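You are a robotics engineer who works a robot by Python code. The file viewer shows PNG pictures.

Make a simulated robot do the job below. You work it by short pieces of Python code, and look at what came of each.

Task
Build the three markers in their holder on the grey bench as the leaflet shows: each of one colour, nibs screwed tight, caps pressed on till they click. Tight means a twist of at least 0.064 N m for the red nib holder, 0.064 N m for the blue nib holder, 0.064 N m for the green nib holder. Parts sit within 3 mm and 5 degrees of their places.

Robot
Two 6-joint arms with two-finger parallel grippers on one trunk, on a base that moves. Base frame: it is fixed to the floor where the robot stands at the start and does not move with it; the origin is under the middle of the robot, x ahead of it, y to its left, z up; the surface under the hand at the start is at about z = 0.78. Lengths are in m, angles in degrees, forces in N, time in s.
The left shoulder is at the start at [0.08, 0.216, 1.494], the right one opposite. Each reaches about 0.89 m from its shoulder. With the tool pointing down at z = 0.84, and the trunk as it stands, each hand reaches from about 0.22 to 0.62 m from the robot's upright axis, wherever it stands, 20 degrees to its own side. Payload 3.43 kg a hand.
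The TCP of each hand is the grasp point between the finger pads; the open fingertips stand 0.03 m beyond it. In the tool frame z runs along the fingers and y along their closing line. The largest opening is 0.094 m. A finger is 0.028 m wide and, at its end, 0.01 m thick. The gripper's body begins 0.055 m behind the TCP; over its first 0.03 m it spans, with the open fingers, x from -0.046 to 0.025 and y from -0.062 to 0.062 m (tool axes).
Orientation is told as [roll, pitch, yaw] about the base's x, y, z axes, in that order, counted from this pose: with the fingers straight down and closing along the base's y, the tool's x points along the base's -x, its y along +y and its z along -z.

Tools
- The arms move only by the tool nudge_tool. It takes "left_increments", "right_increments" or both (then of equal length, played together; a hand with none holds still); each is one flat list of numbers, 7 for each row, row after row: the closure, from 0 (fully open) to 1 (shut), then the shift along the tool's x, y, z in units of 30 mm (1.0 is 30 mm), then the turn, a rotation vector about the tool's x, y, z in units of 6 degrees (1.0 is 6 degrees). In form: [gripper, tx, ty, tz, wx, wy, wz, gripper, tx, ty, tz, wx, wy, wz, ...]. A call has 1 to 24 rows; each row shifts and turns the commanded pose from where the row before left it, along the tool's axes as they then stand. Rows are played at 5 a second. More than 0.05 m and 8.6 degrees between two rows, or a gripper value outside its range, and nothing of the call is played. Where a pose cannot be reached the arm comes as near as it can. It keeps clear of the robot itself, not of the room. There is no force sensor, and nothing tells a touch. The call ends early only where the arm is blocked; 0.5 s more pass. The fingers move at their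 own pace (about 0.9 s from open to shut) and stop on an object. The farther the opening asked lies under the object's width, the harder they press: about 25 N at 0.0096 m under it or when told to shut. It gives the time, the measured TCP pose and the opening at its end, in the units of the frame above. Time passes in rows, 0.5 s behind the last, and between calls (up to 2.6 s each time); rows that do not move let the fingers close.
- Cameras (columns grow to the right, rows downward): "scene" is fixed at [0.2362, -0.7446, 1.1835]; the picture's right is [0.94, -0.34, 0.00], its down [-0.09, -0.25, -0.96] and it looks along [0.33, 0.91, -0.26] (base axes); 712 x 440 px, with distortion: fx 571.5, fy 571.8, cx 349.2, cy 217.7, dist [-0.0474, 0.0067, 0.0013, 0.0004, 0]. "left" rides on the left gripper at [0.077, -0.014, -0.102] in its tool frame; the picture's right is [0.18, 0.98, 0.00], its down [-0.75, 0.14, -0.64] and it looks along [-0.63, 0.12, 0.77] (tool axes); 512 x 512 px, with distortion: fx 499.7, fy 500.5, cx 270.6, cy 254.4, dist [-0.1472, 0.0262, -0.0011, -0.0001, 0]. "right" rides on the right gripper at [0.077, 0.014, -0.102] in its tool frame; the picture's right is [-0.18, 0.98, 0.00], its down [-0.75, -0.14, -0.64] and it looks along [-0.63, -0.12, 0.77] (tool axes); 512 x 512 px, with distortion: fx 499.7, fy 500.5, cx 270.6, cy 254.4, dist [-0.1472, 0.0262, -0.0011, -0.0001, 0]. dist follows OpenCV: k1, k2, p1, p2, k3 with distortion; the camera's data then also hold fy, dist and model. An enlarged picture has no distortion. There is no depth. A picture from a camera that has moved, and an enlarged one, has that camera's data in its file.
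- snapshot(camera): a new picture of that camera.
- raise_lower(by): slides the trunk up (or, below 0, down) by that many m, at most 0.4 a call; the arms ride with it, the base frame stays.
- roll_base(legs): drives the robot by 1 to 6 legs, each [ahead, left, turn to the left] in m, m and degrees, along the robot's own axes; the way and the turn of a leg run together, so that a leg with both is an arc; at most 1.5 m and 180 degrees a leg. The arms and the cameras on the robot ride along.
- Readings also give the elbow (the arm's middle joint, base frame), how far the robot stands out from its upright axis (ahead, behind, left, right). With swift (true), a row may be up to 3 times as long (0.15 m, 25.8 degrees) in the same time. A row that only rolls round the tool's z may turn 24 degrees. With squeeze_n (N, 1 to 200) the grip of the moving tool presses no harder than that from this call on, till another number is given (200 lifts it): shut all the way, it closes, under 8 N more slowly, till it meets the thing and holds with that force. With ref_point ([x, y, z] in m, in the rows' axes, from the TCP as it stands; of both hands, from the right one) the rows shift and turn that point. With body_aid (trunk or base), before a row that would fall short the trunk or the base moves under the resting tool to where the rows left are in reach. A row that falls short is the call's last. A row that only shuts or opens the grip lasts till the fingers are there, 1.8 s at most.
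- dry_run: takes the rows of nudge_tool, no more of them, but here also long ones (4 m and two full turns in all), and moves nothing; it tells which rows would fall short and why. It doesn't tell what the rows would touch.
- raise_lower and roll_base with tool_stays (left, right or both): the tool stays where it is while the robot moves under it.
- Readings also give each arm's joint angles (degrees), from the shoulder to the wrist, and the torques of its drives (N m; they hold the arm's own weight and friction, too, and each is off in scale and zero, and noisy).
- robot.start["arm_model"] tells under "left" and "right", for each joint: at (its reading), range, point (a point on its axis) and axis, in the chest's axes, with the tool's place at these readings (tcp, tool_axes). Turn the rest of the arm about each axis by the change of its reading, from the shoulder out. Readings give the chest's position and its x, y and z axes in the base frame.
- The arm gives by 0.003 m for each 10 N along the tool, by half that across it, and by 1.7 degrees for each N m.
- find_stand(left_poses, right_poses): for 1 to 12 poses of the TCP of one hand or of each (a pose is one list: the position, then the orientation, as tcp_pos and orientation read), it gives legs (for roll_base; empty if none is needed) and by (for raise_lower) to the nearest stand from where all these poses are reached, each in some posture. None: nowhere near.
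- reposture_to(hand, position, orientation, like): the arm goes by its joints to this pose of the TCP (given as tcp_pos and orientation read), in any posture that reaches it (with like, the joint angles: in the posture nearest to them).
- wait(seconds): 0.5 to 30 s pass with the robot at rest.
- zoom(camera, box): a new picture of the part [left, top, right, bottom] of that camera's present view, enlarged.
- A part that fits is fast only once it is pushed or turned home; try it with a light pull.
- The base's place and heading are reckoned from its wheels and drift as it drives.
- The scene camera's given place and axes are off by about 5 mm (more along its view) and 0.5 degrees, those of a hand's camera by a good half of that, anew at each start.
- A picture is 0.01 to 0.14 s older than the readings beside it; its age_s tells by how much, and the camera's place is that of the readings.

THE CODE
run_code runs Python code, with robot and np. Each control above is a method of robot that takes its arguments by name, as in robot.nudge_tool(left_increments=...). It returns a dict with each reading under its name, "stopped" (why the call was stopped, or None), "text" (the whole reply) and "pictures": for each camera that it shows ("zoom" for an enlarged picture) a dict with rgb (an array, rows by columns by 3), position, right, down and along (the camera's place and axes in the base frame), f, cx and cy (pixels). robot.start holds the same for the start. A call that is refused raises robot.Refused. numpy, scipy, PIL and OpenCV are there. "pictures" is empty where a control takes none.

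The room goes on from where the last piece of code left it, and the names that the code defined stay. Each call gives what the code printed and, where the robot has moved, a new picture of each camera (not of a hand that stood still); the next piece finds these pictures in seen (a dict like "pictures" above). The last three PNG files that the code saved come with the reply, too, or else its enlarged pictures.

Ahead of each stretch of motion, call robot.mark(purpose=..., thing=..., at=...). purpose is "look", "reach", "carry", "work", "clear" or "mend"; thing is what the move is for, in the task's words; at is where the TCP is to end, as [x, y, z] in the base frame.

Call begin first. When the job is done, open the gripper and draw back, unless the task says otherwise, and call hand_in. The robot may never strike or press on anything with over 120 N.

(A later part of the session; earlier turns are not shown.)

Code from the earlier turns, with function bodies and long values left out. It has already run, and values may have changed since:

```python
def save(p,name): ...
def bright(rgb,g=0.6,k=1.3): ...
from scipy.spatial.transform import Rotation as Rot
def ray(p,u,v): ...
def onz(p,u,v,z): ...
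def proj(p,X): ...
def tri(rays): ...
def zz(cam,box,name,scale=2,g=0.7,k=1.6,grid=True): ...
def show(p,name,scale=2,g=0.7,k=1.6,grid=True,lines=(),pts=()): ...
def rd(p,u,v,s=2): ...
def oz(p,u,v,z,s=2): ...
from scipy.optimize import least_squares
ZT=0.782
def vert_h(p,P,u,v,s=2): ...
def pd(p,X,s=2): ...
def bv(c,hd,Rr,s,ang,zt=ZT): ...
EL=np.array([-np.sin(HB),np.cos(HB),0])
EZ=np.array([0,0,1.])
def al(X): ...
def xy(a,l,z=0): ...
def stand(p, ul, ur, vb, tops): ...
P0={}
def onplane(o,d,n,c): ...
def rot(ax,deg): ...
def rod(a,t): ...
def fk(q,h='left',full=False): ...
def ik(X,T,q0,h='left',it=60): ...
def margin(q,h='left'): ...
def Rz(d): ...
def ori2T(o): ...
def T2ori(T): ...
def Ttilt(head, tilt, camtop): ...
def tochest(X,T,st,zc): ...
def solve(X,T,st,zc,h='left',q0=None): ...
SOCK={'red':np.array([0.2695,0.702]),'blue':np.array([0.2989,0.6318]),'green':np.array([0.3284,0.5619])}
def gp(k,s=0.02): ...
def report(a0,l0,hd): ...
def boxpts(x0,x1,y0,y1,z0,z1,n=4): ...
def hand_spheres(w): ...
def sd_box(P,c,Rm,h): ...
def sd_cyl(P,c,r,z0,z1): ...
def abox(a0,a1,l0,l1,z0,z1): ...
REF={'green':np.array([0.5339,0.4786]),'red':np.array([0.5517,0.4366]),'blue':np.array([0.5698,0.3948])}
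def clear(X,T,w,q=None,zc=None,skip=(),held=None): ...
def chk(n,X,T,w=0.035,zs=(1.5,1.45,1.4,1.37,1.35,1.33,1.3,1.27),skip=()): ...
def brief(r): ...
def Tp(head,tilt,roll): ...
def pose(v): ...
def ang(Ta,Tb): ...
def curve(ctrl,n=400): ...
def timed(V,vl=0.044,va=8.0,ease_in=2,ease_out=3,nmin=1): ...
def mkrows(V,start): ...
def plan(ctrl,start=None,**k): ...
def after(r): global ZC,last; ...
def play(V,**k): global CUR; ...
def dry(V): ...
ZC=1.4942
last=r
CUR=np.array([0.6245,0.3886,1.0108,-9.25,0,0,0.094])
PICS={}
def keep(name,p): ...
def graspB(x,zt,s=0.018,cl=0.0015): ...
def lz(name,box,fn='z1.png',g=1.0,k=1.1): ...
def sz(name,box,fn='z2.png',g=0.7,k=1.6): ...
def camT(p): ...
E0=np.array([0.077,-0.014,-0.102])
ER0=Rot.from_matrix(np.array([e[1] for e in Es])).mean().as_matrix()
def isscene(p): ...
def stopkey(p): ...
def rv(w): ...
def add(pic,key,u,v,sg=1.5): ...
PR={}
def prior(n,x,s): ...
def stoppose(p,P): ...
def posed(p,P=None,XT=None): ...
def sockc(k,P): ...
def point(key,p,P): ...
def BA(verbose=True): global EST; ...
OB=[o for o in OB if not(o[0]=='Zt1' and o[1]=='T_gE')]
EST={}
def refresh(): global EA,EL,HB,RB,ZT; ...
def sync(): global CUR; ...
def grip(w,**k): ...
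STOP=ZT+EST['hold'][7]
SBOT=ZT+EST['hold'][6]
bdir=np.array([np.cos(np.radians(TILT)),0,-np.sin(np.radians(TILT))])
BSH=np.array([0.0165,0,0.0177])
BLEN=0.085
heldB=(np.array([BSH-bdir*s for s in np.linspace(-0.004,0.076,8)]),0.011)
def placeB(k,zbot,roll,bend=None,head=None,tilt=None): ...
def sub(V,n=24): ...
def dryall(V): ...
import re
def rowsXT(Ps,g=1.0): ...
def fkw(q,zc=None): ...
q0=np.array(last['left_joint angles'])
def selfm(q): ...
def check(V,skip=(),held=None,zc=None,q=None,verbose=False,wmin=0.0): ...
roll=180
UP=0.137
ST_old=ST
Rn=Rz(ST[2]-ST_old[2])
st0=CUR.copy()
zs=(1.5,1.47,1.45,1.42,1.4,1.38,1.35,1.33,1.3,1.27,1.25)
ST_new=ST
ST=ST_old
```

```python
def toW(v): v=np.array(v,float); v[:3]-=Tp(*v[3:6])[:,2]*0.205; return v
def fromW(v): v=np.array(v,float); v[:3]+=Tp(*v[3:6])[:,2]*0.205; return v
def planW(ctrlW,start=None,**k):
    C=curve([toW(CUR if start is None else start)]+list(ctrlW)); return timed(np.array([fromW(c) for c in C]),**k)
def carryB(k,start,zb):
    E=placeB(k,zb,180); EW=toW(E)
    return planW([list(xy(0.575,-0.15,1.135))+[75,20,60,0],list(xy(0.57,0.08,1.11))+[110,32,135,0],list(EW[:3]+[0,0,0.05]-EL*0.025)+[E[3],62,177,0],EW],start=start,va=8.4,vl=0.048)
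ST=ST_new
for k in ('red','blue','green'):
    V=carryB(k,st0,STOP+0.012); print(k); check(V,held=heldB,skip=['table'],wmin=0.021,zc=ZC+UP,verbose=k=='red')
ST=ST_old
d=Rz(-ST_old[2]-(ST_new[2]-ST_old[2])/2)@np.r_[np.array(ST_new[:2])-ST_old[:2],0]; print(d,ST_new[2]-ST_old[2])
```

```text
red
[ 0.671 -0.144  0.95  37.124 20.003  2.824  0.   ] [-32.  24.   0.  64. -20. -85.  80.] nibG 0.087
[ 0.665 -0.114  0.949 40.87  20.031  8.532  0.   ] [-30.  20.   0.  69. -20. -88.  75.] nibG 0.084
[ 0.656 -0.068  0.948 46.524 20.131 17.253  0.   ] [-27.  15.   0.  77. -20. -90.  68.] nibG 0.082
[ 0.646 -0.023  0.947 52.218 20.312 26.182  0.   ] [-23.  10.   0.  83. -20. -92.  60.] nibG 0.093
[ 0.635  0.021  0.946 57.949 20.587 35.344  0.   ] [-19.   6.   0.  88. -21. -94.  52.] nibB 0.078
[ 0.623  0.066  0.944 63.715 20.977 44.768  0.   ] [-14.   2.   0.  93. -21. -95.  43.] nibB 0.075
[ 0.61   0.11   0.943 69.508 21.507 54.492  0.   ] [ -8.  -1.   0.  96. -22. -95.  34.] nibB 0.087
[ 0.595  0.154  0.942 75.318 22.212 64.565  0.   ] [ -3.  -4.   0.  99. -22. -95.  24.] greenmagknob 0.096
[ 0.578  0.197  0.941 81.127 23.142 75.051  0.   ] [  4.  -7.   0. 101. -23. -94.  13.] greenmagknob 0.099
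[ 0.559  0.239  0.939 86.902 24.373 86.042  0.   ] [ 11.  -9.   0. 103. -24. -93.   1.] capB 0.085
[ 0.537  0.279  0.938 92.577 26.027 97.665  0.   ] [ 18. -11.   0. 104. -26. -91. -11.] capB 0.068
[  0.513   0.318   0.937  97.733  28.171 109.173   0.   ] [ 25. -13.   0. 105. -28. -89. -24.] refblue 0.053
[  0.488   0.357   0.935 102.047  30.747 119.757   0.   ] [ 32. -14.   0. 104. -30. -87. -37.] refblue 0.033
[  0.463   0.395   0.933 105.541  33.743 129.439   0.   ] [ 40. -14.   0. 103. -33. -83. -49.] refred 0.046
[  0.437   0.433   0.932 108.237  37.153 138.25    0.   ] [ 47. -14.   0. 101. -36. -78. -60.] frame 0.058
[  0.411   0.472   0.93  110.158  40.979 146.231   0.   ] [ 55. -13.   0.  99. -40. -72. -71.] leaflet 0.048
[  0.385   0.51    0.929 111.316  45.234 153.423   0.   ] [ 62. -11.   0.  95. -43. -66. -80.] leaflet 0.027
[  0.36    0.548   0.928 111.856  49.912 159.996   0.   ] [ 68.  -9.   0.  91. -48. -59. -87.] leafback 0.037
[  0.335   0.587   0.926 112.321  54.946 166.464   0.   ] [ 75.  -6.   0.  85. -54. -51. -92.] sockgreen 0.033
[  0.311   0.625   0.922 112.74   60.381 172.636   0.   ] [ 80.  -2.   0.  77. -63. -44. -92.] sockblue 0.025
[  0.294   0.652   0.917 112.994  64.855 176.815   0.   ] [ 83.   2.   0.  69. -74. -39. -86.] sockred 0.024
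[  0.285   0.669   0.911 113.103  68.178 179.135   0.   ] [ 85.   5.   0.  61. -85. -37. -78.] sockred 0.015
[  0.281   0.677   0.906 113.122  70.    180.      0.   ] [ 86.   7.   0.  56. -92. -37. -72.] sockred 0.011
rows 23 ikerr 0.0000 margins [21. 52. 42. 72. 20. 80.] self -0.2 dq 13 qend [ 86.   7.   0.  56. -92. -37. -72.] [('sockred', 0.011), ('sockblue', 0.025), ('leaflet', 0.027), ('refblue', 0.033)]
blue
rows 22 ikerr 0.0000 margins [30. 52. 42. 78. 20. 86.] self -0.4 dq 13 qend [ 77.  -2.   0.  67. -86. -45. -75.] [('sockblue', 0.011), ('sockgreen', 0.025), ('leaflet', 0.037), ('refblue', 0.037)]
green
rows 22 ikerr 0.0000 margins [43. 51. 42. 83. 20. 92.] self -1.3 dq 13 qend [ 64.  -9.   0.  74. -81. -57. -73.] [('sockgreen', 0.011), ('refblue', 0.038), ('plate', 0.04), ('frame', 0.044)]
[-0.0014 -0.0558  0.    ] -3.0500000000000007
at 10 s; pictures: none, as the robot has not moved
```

```python
E=placeB('red',STOP+0.012,180)
robot.mark(purpose='carry',thing='red barrel',at=[float(a) for a in placeB('red',SBOT,180)[:3]])
r=robot.raise_lower(by=UP); CUR[2]+=UP; after(r)
r=robot.roll_base(legs=[[0.0,-0.056,-3.0]]); print(r['text'])
c=np.array(r['chest position']); hdg=np.degrees(np.arctan2(r['chest axes'][0][1],r['chest axes'][0][0]))
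CUR[3]+=hdg-ST[2]; ST=(c[0],c[1],hdg); CUR[:3]=r['left_tcp_pos']; after(r)
print(T2ori(pose(CUR)[1]),r['left_orientation'])
lz('D1',[130,90,410,370])
def carryB(k,start,zb):
    E=placeB(k,zb,180); EW=toW(E)
    return planW([list(xy(0.595,-0.15,1.135))+[75,20,60,0],list(xy(0.592,0.08,1.105))+[110,32,135,0],list(EW[:3]+[0,0,0.05]-EL*0.025)+[E[3],62,177,0],EW],start=start,va=8.4,vl=0.048)
V=carryB('red',CUR,STOP+0.012); check(V,held=heldB,skip=['table'],wmin=0.021); dryall(V)
```

```text
t 12.2 stopped None tcp [0.6916, -0.0752, 0.9501] d(mm) [ 0.4  0.3 -0.5] drot [ 0.1 -0.   0. ] w 0.0207 
   q [-33.1, 26.5, 0.0, 60.3, -19.8, -84.0, 82.3] tq [-0.39, 16.04, -0.22, 6.41, -0.42, -0.11, -0.12] zc 1.5055
clock: 13.8
left_tcp_pos: [0.6747, -0.1645, 0.9497]
left_orientation: [0.4, -20.1, 35.3]
left_grip_width: 0.0207
left_joint angles: [-33.1, 26.5, 0.0, 60.3, -19.9, -84.0, 82.3]
left_joint torques: [0.42, 16.57, -0.1, 5.63, -0.66, -0.18, -0.09]
left_elbow: [0.3961, 0.0233, 1.2005]
right_tcp_pos: [0.6265, -0.4949, 1.095]
right_orientation: [0.3, 0.1, -12.3]
right_grip_width: 0.094
right_joint angles: [14.4, 29.1, 0.0, 84.9, 0.0, -114.1, -14.3]
right_joint torques: [0.54, 16.32, -1.59, 6.76, -0.07, -0.31, -0.29]
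right_elbow: [0.3596, -0.3539, 1.2053]
trunk travel left (down, up): [-0.837, 0.003]
robot x, y, heading: [0.1356, -0.0322, -12.2]
stands out: [0.626, 0.398, 0.369, 0.411]
chest position: [0.1337, -0.0386, 1.5044]
chest axes: [[0.9772, -0.2121, -0.0005], [0.2121, 0.9772, 0.0054], [-0.0007, -0.0053, 1.0]]
t 13.8 stopped None tcp [0.6747, -0.1645, 0.9497] d(mm) [0. 0. 0.] drot [0.4 0.1 0.1] w 0.0207 
   q [-33.1, 26.5, 0.0, 60.3, -19.9, -84.0, 82.3] tq [0.42, 16.57, -0.1, 5.63, -0.66, -0.18, -0.09] zc 1.5044
[  0.     -20.      35.3109] [0.4, -20.1, 35.3]
rows 23 ikerr 0.0000 margins [21. 56. 46. 72. 21. 80.] self 3.3 dq 13 qend [ 86.   9.   0.  54. -92. -36. -72.] [('sockred', 0.011), ('refblue', 0.015), ('leaflet', 0.015), ('sockblue', 0.024)]
   DRY: every row is in reach
at 14 s; pictures: scene, right, left, z1.png
```

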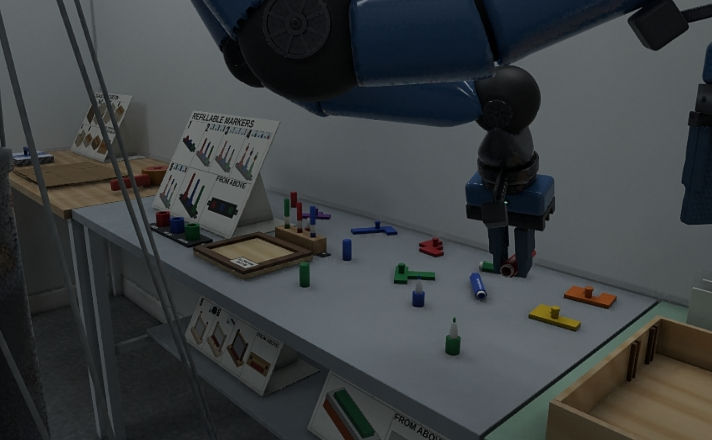

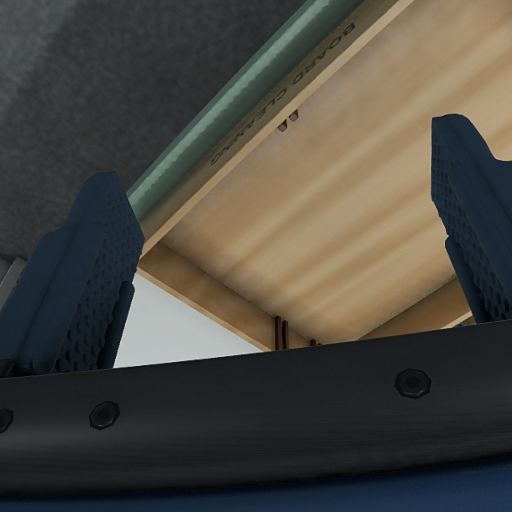

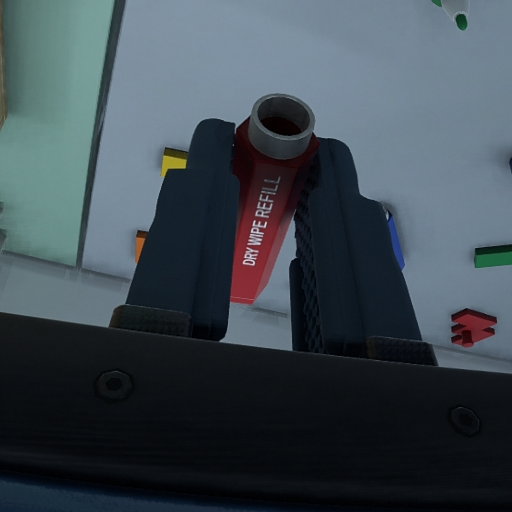

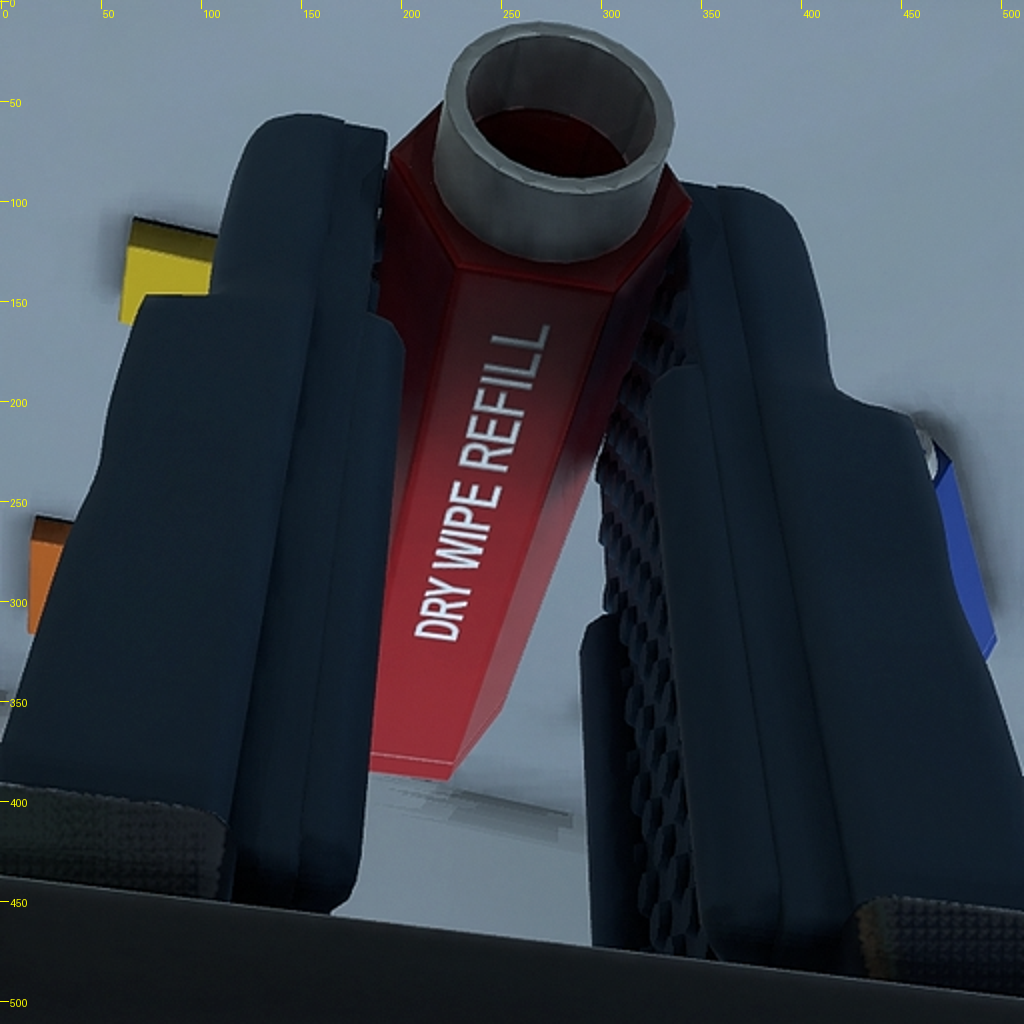

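```python
r=robot.snapshot(camera='left'); print(r.keys()); print(r['text'])
print(r['pictures']['left']['position'])
```

```text
dict_keys(['stopped', 'text', 'taken', 'pictures'])
taken
[ 0.5946 -0.2381  1.0196]
at 14 s; pictures: none, as the robot has not moved
```

```python
def picpose(p):
    T=camT(p)@ER0.T; T=Rot.from_matrix(T).as_matrix(); return np.array(p['position'])-T@E0,T
for n in ('L1','L2','L3','B1','C1','D1'):
    p=PICS[n]; X,T=picpose(p); print(n,((X-p['meas'][0])*1e3).round(1),(T2ori(T)-p['meas'][1]).round(2))
for p in (r['pictures']['left'],seen['left']):
    X,T=picpose(p); print(X,T2ori(T))
```

```text
L1 [-0.6 -0.3 -3.4] [-0.03 -0.06 -0.03]
L2 [-0.7 -2.3 -0.6] [-0.02 -0.03 -0.03]
L3 [ 0.3  0.9 -0.9] [0.01 0.06 0.07]
B1 [-0.1  0.4 -2. ] [0.06 0.15 0.08]
C1 [-0.1  0.4 -2. ] [-0.02  0.16  0.07]
D1 [-0.8  0.4  0.8] [ 0.08 -0.07 -0.15]
[ 0.6739 -0.1641  0.9505] [  0.4795 -20.173   35.1473]
[ 0.6739 -0.1641  0.9505] [  0.4795 -20.173   35.1473]
at 14 s; pictures: none, as the robot has not moved
```

```python
def carryB(k,start,zb):
    E=placeB(k,zb,180); EW=toW(E)
    return planW([list(xy(0.588,-0.15,1.135))+[75,20,60,0],list(xy(0.584,0.08,1.108))+[110,32,135,0],list(EW[:3]+[0,0,0.05]-EL*0.025)+[E[3],62,177,0],EW],start=start,va=8.4,vl=0.048)
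CUR[:3]=[0.6743,-0.162,0.9503]
V=carryB('red',CUR,STOP+0.016); check(V,held=heldB,skip=['table'],wmin=0.021); dryall(V)
r=play(V); print(r['chest axes'],r['chest position'])
lz('E1',[130,90,410,370]); sz('E2',[135,170,235,245])
```

```text
rows 23 ikerr 0.0000 margins [21. 55. 45. 73. 21. 79.] self 2.3 dq 13 qend [ 86.   8.   0.  56. -91. -36. -73.] [('sockred', 0.015), ('leaflet', 0.021), ('refblue', 0.021), ('sockblue', 0.028)]
   DRY: every row is in reach
t 19.0 stopped None tcp [0.2787, 0.6788, 0.9146] d(mm) [-2.5  1.9  4.7] drot [-0.   0.3 -0.1] w 0.0207 
   q [86.5, 6.9, 0.0, 58.3, -89.8, -36.2, -75.2] tq [-0.71, 10.23, 0.28, 6.31, -0.7, -0.43, -0.19] zc 1.5054
[[0.9773, -0.2119, -0.0001], [0.2119, 0.9773, 0.0], [0.0001, 0.0, 1.0]] [0.1362, -0.0316, 1.5054]
at 19 s; pictures: scene, right, left, z1.png, z2.png
```

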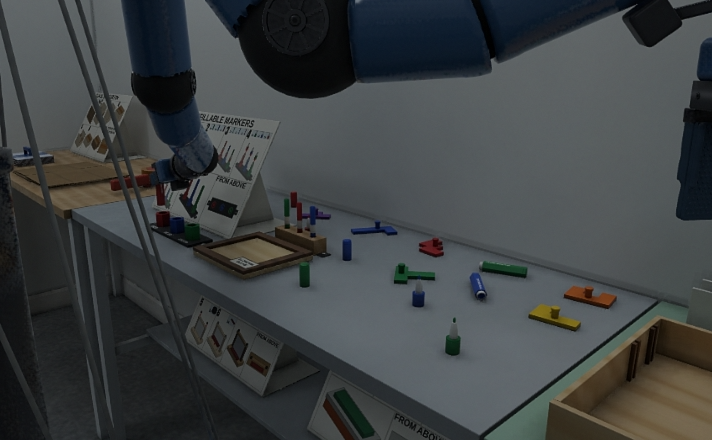

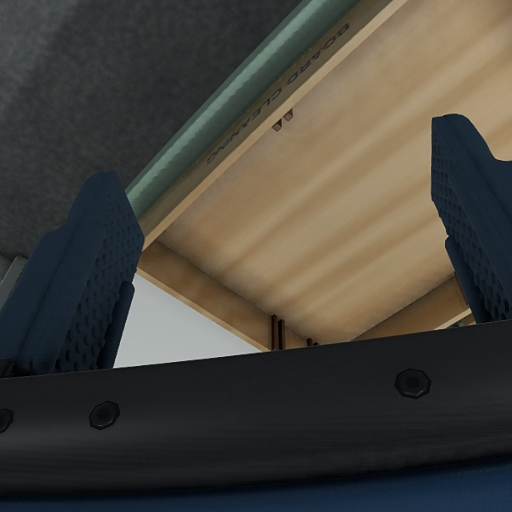

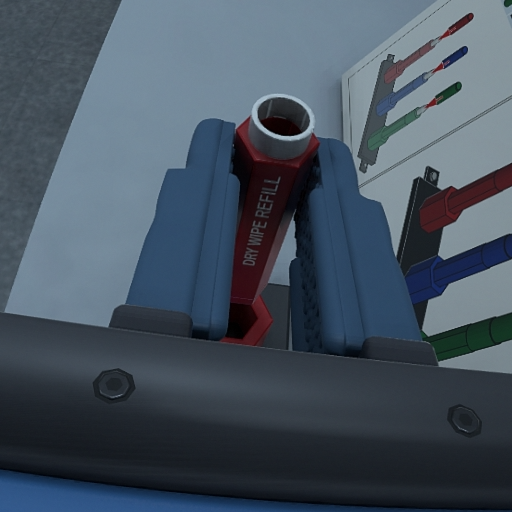

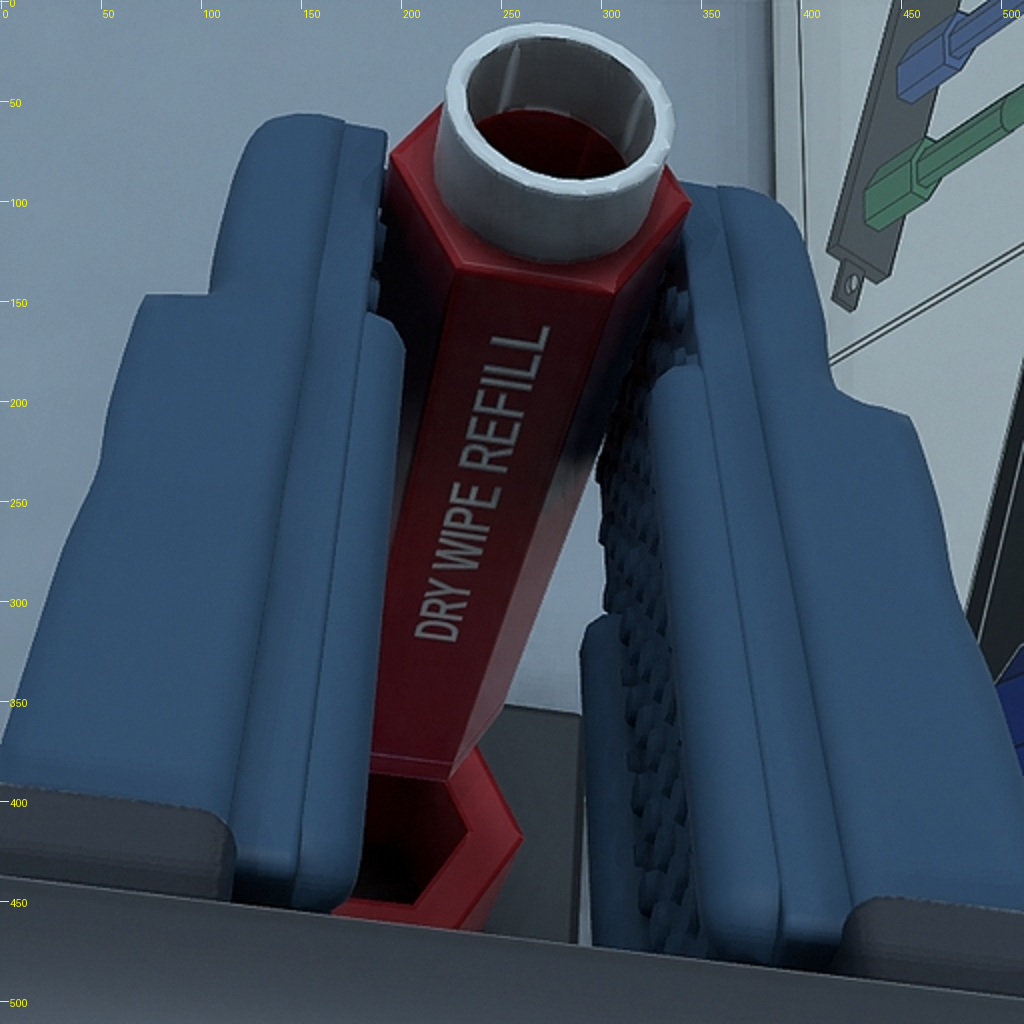

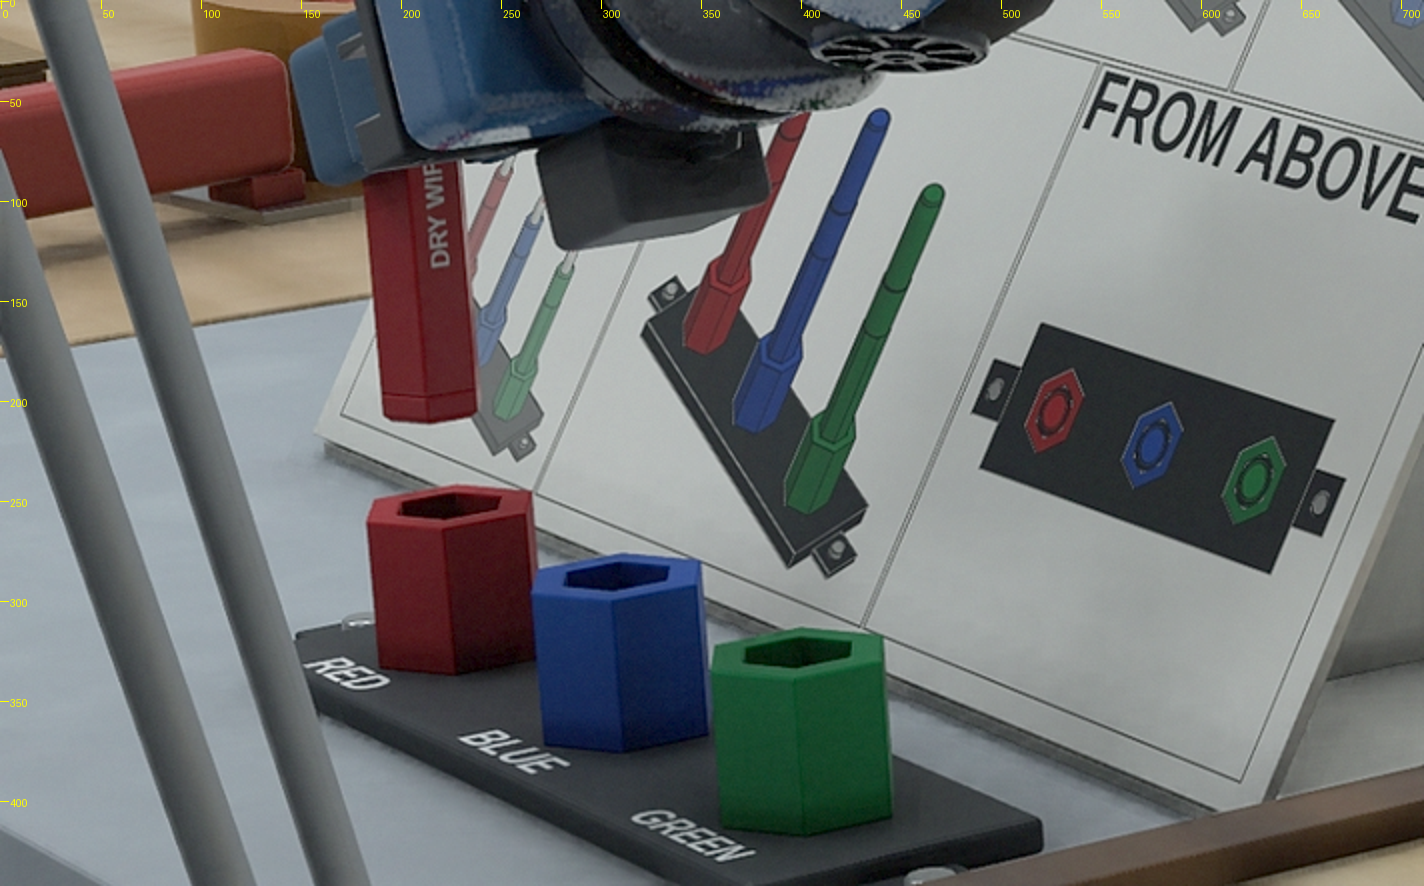

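```python
lz('E3',[205,265,305,365],g=0.6,k=1.5); sz('E4',[145,192,190,232]); keep('E5',robot.snapshot(camera='left')['pictures']['left']); show(PICS['E5'],'z3.png',g=0.8,k=1.2)
```

```text
at 19 s; pictures: z1.png, z2.png, z3.png
```

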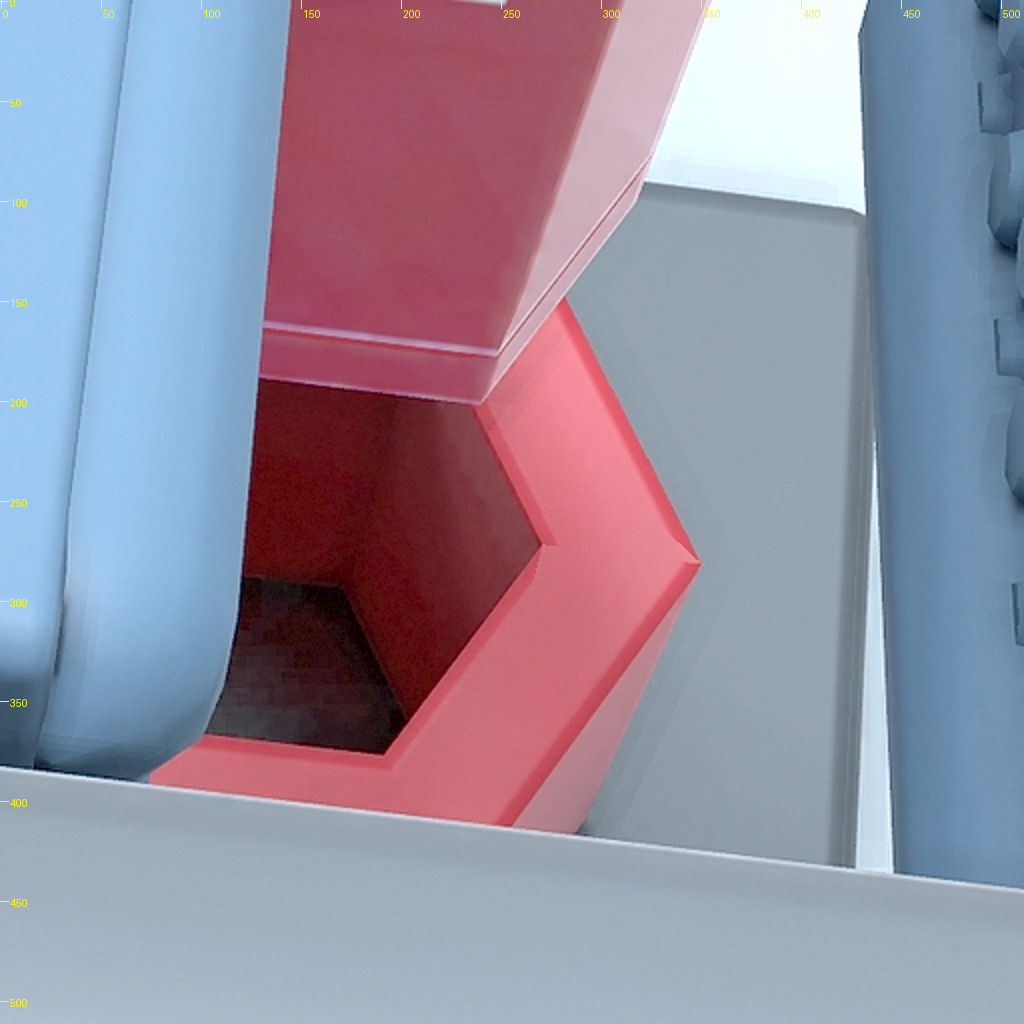

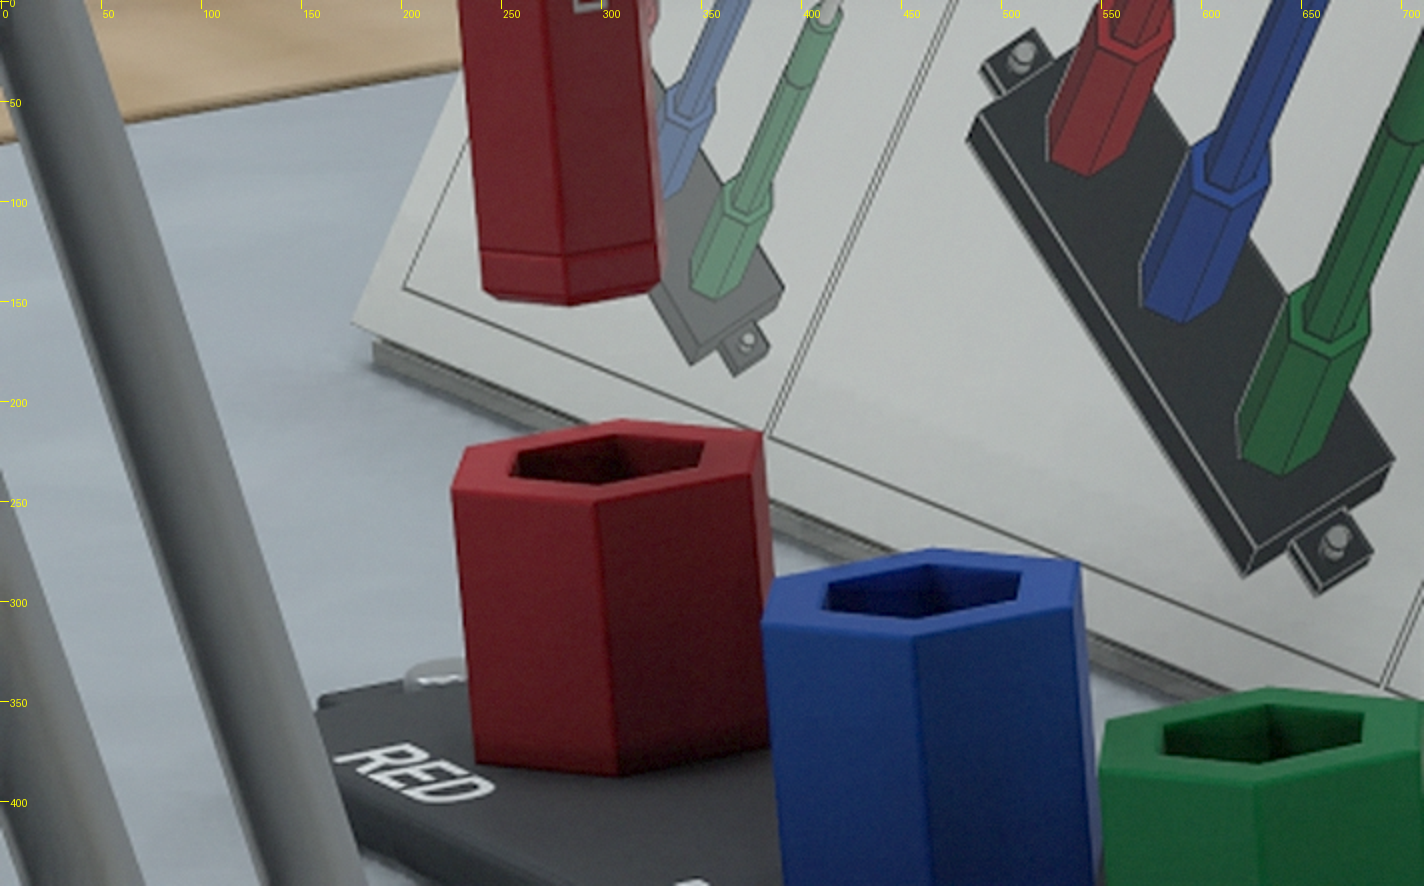

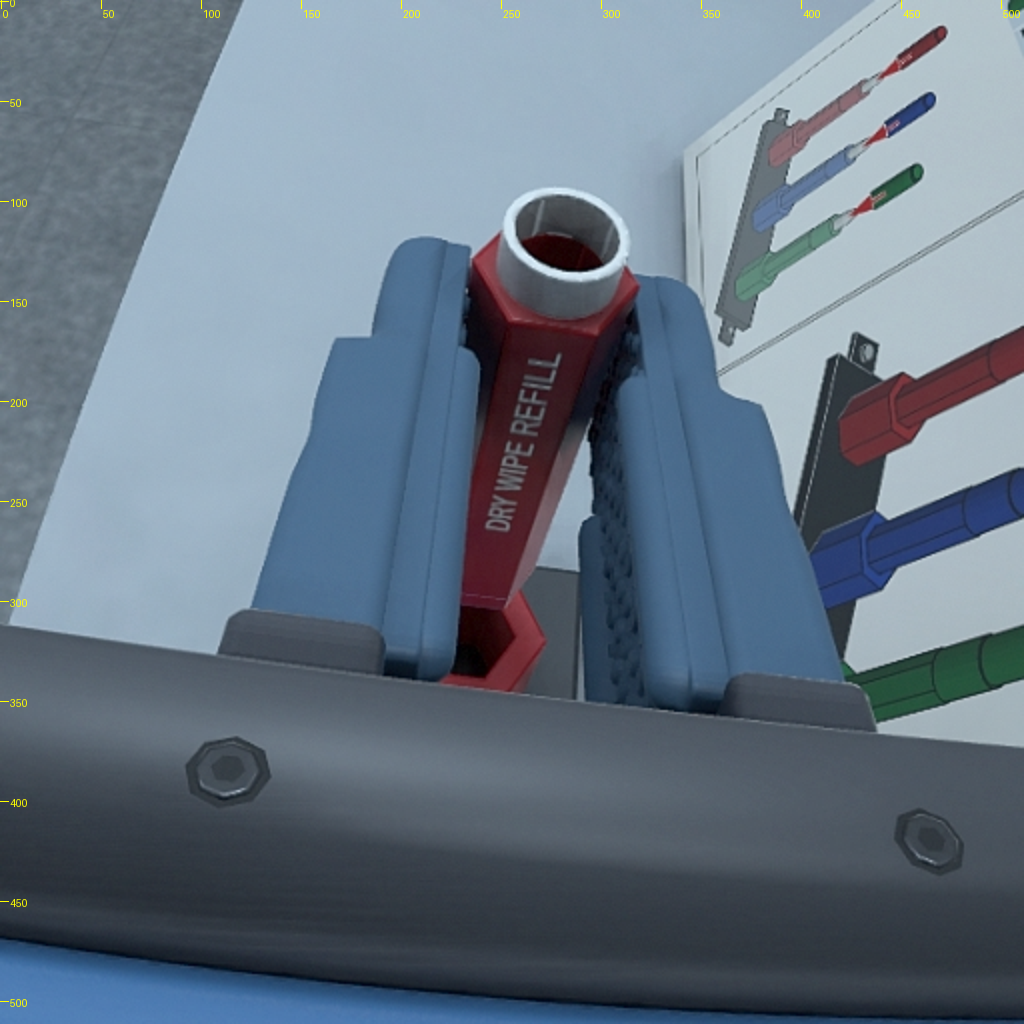

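```python
OLD={k[1] for k in PR if k[0]=='st'}
prior('base1',np.zeros(3),[.003,.003,np.radians(.3)])
def stoppose(p,P):
    X=p['meas'][0]; T=ori2T(p['meas'][1]); k=stopkey(p); d=P.get(('st',k),np.zeros(6)); X=X+d[:3]; T=rv(d[3:])@T
    if k in OLD and 'base1' in P:
        b=P['base1']; Rb=rv([0,0,b[2]]); c=np.array([0.14,0,0]); X=Rb@(X-c)+c+[b[0],b[1],0]; T=Rb@T
    return X,T
def heldframe(h):
    # barrel frame in the tool: origin at the shoulder centre; columns: axis to the open end, side of corner 0, top
    B=np.c_[bdir,[0,-1,0],np.cross(bdir,[0,-1,0])]
    return BSH+h[:3],rv(h[3:])@B
def EXTRA(key,p,P):
    if key[0]=='held':
        X,T=stoppose(p,P); c,B=heldframe(P[key[1]]); a=np.radians(key[3])
        return X+T@(c+B@np.array([-P['bR'][1]*key[2],P['bR'][0]*np.cos(a),P['bR'][0]*np.sin(a)]))
print(heldframe(np.zeros(6)))
prior('hred',np.zeros(6),[.001,.0003,.001,.01,.005,.003])
for e,a,u,v in [(0,0,389,154),(0,60,457,266),(0,120,614,293),(0,180,691,204)]: add('E1',('held','hred',e,a),u,v)
for e,a,u,v in [(1,120,483,403),(1,180,637,199)]: add('E3',('held','hred',e,a),u,v,3)
for e,a,u,v in [(1,0,481,288),(1,60,568,297),(1,120,660,280)]: add('E4',('held','hred',e,a),u,v,3)
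for t,i,u,v in [('o',3,700,563),('i',3,542,545),('i',2,384,754)]: add('E3',('sock','red',t,i),u,v,3)
for i,(u,v) in enumerate([(452,489),(596,500),(751,472),(763,432),(622,418),(466,447)]): add('E4',('sock','red','o',i),u,v,3)
for key,d in {'lf1':{'E4':(404,288),'E5':(695,155)},'lf2':{'E4':(735,376),'E1':(850,311)},'lf3':{'E4':(1033,29),'E5':(856,333)}}.items():
    for n,(u,v) in d.items(): add(n,key,u,v,2)
sd=BA(); print('base1',EST['base1'],'held',EST['hred'])
def offB(k,h,pic):
    X,T=stoppose(PICS[pic],EST); c,B=heldframe(EST[h]); W=T@B
    foot=X+T@c-W[:,0]*BLEN; top=np.r_[sockc(k,EST),EST['zt'][0]+EST['hold'][7]]
    print('foot-hole mm',((foot-top)*1e3).round(2),'axis lean deg',np.degrees(W[:2,0]).round(2),'corner heading',np.degrees(np.arctan2(-W[1,1],-W[0,1])).round(2),'socket',np.degrees(EST['hold'][2]).round(2))
    return X,T,foot,top,W
X,T,foot,top,W=offB('red','hred','E3'); print(X,PICS['E3']['meas'],picpose(PICS['E3'])[0])
```

```text
(array([0.0165, 0.    , 0.0177]), array([[ 0.9397,  0.    , -0.342 ],
       [ 0.    , -1.    ,  0.    ],
       [-0.342 ,  0.    , -0.9397]]))
  res A1 rms 0.9 ('fin', -1, 1) [ 0.9 -2.6]
  res L3 rms 0.9 yAt [-0.3  2.3]
  res Zh rms 0.6 ('sock', 'red', 'b', 1) [2.2 0.3]
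  res E1 rms 2.2 lf2 [-5.8 -3.6]
  res E4 rms 1.4 lf3 [-4.6  1.1]
  res E5 rms 5.3 lf3 [9.5 4. ]
sc [5.4 3.2 1.8] [-0.23 -0.17  0.22] sd [3.1 3.3 1.5] [0.06 0.06 0.12]
he [-3.5  1.6  4.3] [-0.02  0.18  0.18] sd [0.3 0.3 0.5] [0.09 0.1  0.08]
zt [0.7805] sd [0.0007]
bR [0.0109 0.0834] sd [0.     0.0003]
fin [0.0137 0.0008 0.0295] sd [0.0001 0.0001 0.0004]
hold [0.2999 0.6263 0.4066 0.0746 0.0183 0.0116 0.0067 0.0385] sd [0.001  0.0011 0.0028 0.0003 0.0001 0.0001 0.0003 0.0003]
base1 [-0.0002  0.0003  0.0038] held [ 0.0003  0.      0.0018  0.002  -0.0001 -0.0023]
foot-hole mm [-1.47  6.16 18.89] axis lean deg [ 0.28 -0.09] corner heading 23.15 socket 23.3
[0.2786 0.6787 0.9137] (array([0.2787, 0.6788, 0.9146]), array([ -0.7,  70.1, -67.6])) [0.2787 0.6792 0.9141]
at 19 s; pictures: none, as the robot has not moved
```

```python
OB=[o for o in OB if o[1] not in('lf2','lf3')]; PR.pop('lf2'); PR.pop('lf3')
sd=BA(); print('base1',EST['base1'],'held',EST['hred'],sd['hred'])
X,T,foot,top,W=offB('red','hred','E3'); print(X)
def hexl(c,Rr,z,h): 
    a=h+np.radians(np.arange(0,361,60)); return np.c_[c[0]+Rr*np.cos(a),c[1]+Rr*np.sin(a),np.full(7,z)]
h=EST['hold']; zt=EST['zt'][0]
ln=[hexl(sockc('red',EST),h[5],zt+h[7],h[2]),hexl(sockc('red',EST),h[4],zt+h[7],h[2]),hexl(sockc('red',EST),h[5],zt+h[6],h[2]),np.array([EXTRA(('held','hred',1,a),PICS['E3'],EST) for a in range(0,361,60)])]
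show(posed(PICS['E3']),'z1.png',lines=ln); show(posed(PICS['E4']),'z2.png',lines=ln)
```

```text
res A1 rms 0.9 ('fin', -1, 1) [ 0.7 -2.7]
  res L3 rms 0.8 yAt [-0.3  2.2]
  res Zh rms 0.6 ('sock', 'red', 'b', 1) [2.1 0.2]
sc [7.1 1.4 0.4] [-0.15 -0.12  0.26] sd [3.4 3.3 1.5] [0.06 0.06 0.14]
he [-3.5  1.2  4.8] [-0.14  0.12  0.11] sd [0.3 0.3 0.5] [0.1  0.1  0.08]
zt [0.7808] sd [0.0007]
bR [0.0109 0.0832] sd [0.     0.0003]
fin [0.0136 0.0007 0.0296] sd [0.0001 0.0001 0.0004]
hold [0.3002 0.6258 0.4051 0.075  0.0183 0.0116 0.0067 0.0385] sd [0.001  0.0011 0.0029 0.0003 0.0001 0.0001 0.0003 0.0003]
base1 [-0.0005 -0.0016  0.0022] held [ 0.0006 -0.0001  0.0013 -0.0006  0.0013 -0.0035] [0.0003 0.0001 0.0006 0.0048 0.0024 0.0019]
foot-hole mm [-1.49  6.15 18.6 ] axis lean deg [ 0.09 -0.13] corner heading 23.04 socket 23.21
[0.2786 0.6789 0.9133]
at 19 s; pictures: z1.png, z2.png
```

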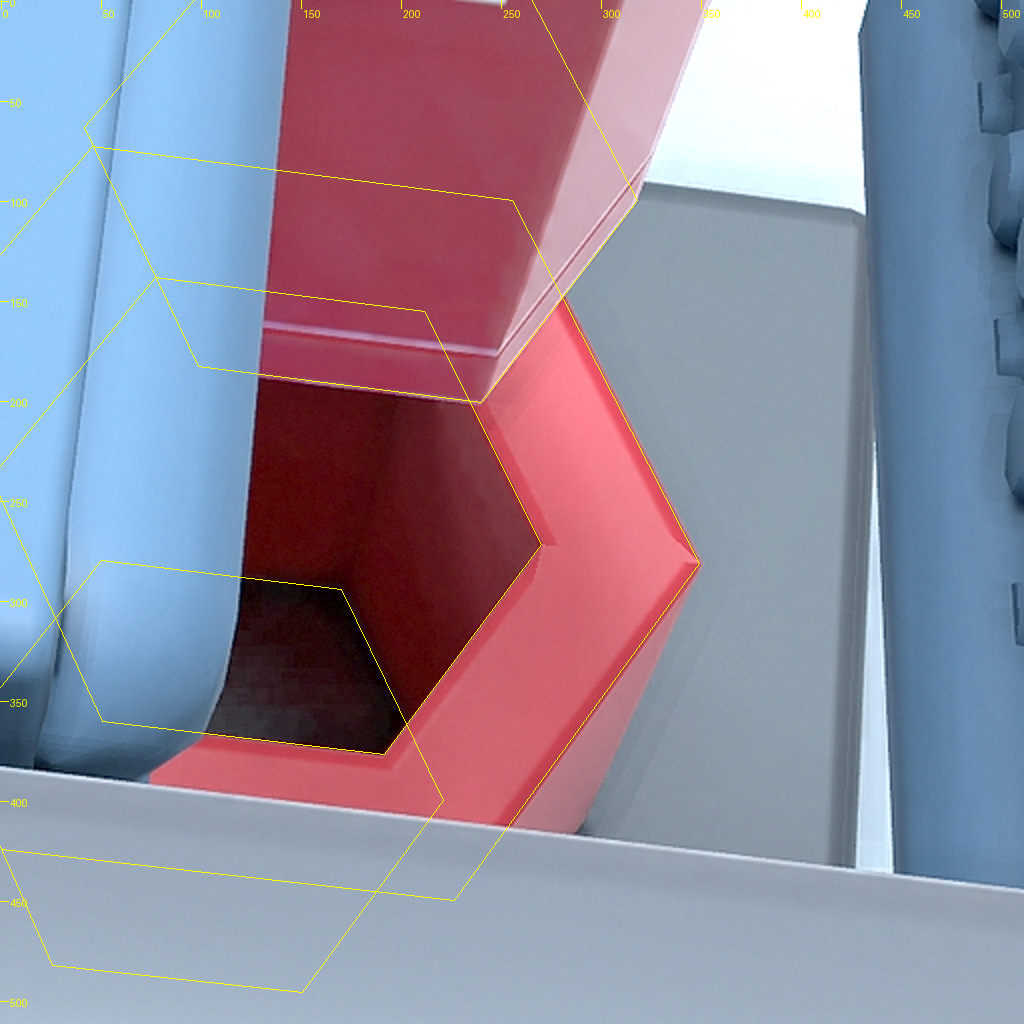

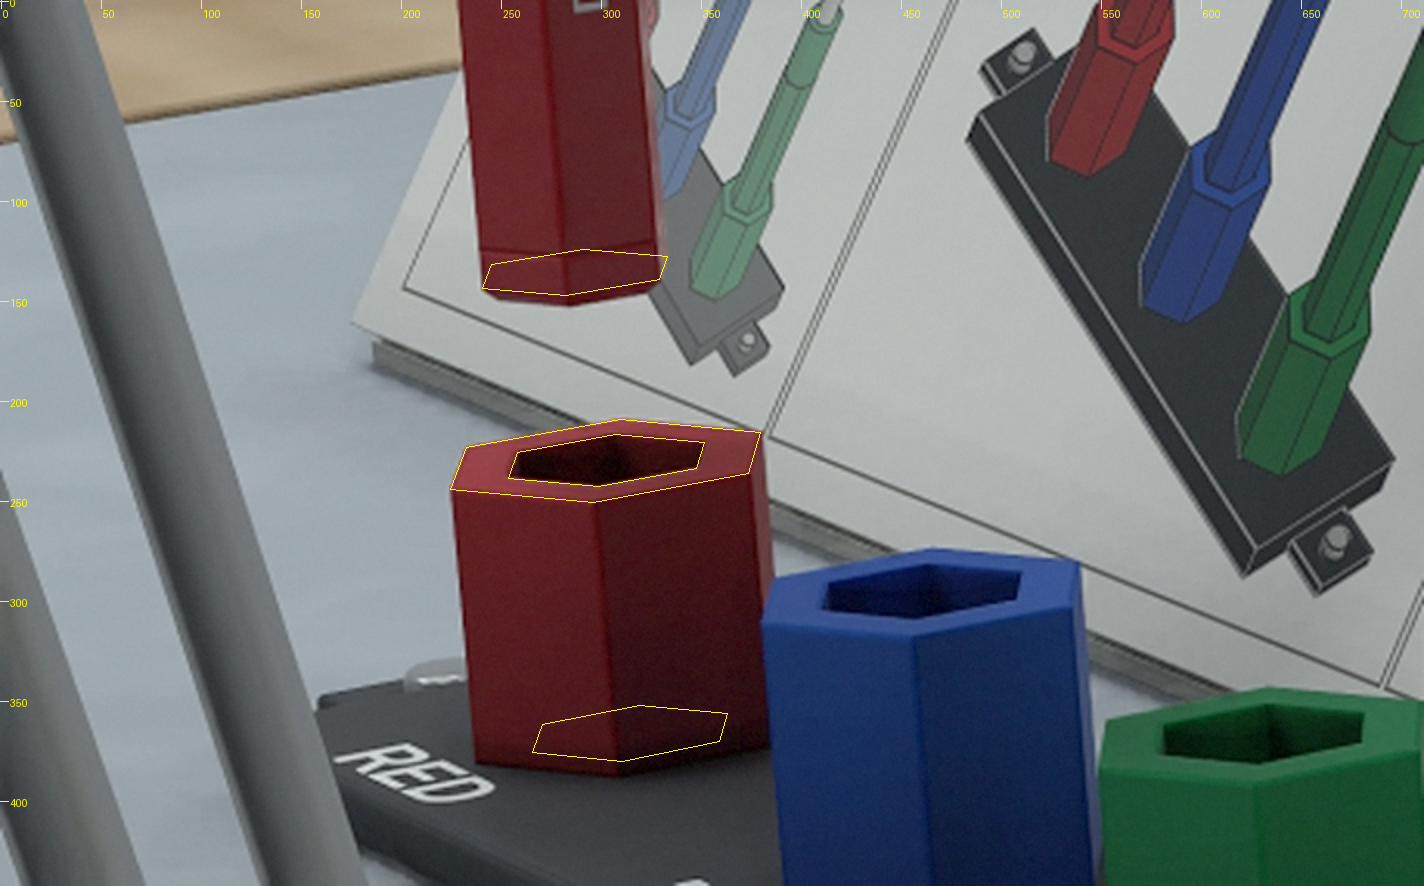

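```python
def T2v(T,ref):
    f=lambda v:np.r_[Rot.from_matrix(Tp(*v).T@T).as_rotvec()*100,(v-np.array(ref))*1e-4]
    return least_squares(f,np.array(ref,float)).x
def setcur(X,T):
    global CUR
    v=T2v(T,CUR[3:6]); print('resync',((X-CUR[:3])*1e3).round(1),(v-CUR[3:6]).round(2)); CUR=np.r_[X,v,CUR[6]]
ST=(0.1359,-0.032,-12.25)
refresh(); HS=np.degrees(EST['hold'][2]); STOP=ZT+EST['hold'][7]; SBOT=ZT+EST['hold'][6]
setcur(X,T)
def insertB(k,foot,W,press=0.0012):
    # turn so that the barrel is plumb and its corners match, then down the socket's axis
    X,T=pose(CUR); Wt=np.c_[EZ,-np.array([np.cos(np.radians(HS)),np.sin(np.radians(HS)),0]),np.zeros(3)]; Wt[:,2]=np.cross(Wt[:,0],Wt[:,1])
    T2=Wt@W.T@T; b=T.T@(foot-X); o=T2v(T2,CUR[3:6])
    at=lambda z:list(np.r_[SOCK[k],z]-T2@b)+list(o)+[0.0]
    V1=timed(curve([CUR,at(STOP+0.008),at(STOP+0.002)]),vl=0.008,ease_in=0,ease_out=0)
    V2=np.array([at(z) for z in (STOP-0.001,STOP-0.005,STOP-0.012,STOP-0.02,STOP-0.027,SBOT+0.001,SBOT-press)])
    return np.r_[V1,V2]
V=insertB('red',foot,W); print(V); check(V,wmin=0.021)
robot.mark(purpose='carry',thing='red barrel',at=[float(a) for a in V[-1][:3]])
r=play(V)
lz('F1',[130,90,410,370]); sz('F2',[135,170,235,245])
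```

```text
resync [-2.6  2.1  3.4] [-0.04  0.08  0.25]
[[  0.2792   0.6762   0.9081 113.1591  70.0102 180.2348   0.    ]
 [  0.2798   0.674    0.9026 113.2176  69.9528 180.2213   0.    ]
 [  0.28     0.673    0.8968 113.2455  69.9255 180.2149   0.    ]
 [  0.28     0.673    0.8938 113.2455  69.9255 180.2149   0.    ]
 [  0.28     0.673    0.8898 113.2455  69.9255 180.2149   0.    ]
 [  0.28     0.673    0.8828 113.2455  69.9255 180.2149   0.    ]
 [  0.28     0.673    0.8748 113.2455  69.9255 180.2149   0.    ]
 [  0.28     0.673    0.8678 113.2455  69.9255 180.2149   0.    ]
 [  0.28     0.673    0.864  113.2455  69.9255 180.2149   0.    ]
 [  0.28     0.673    0.8618 113.2455  69.9255 180.2149   0.    ]]
rows 10 ikerr 0.0000 margins [21. 73. 33. 55. 76. 99.] self 20.6 dq 4 qend [  86.   15.    0.   35. -109.  -39.  -51.] [('sockblue', 0.02), ('sockred', 0.021), ('leaflet', 0.022), ('sockgreen', 0.032)]
t 21.4 stopped None tcp [0.2815, 0.6735, 0.8619] d(mm) [1.5 0.5 0.1] drot [0.3 0.1 0.3] w 0.0207 
   q [85.6, 15.5, 0.0, 33.9, -109.2, -40.1, -49.8] tq [-1.61, 9.43, -0.03, 3.37, -0.2, 0.0, -0.11] zc 1.5055
at 21 s; pictures: scene, left, z1.png, z2.png
```

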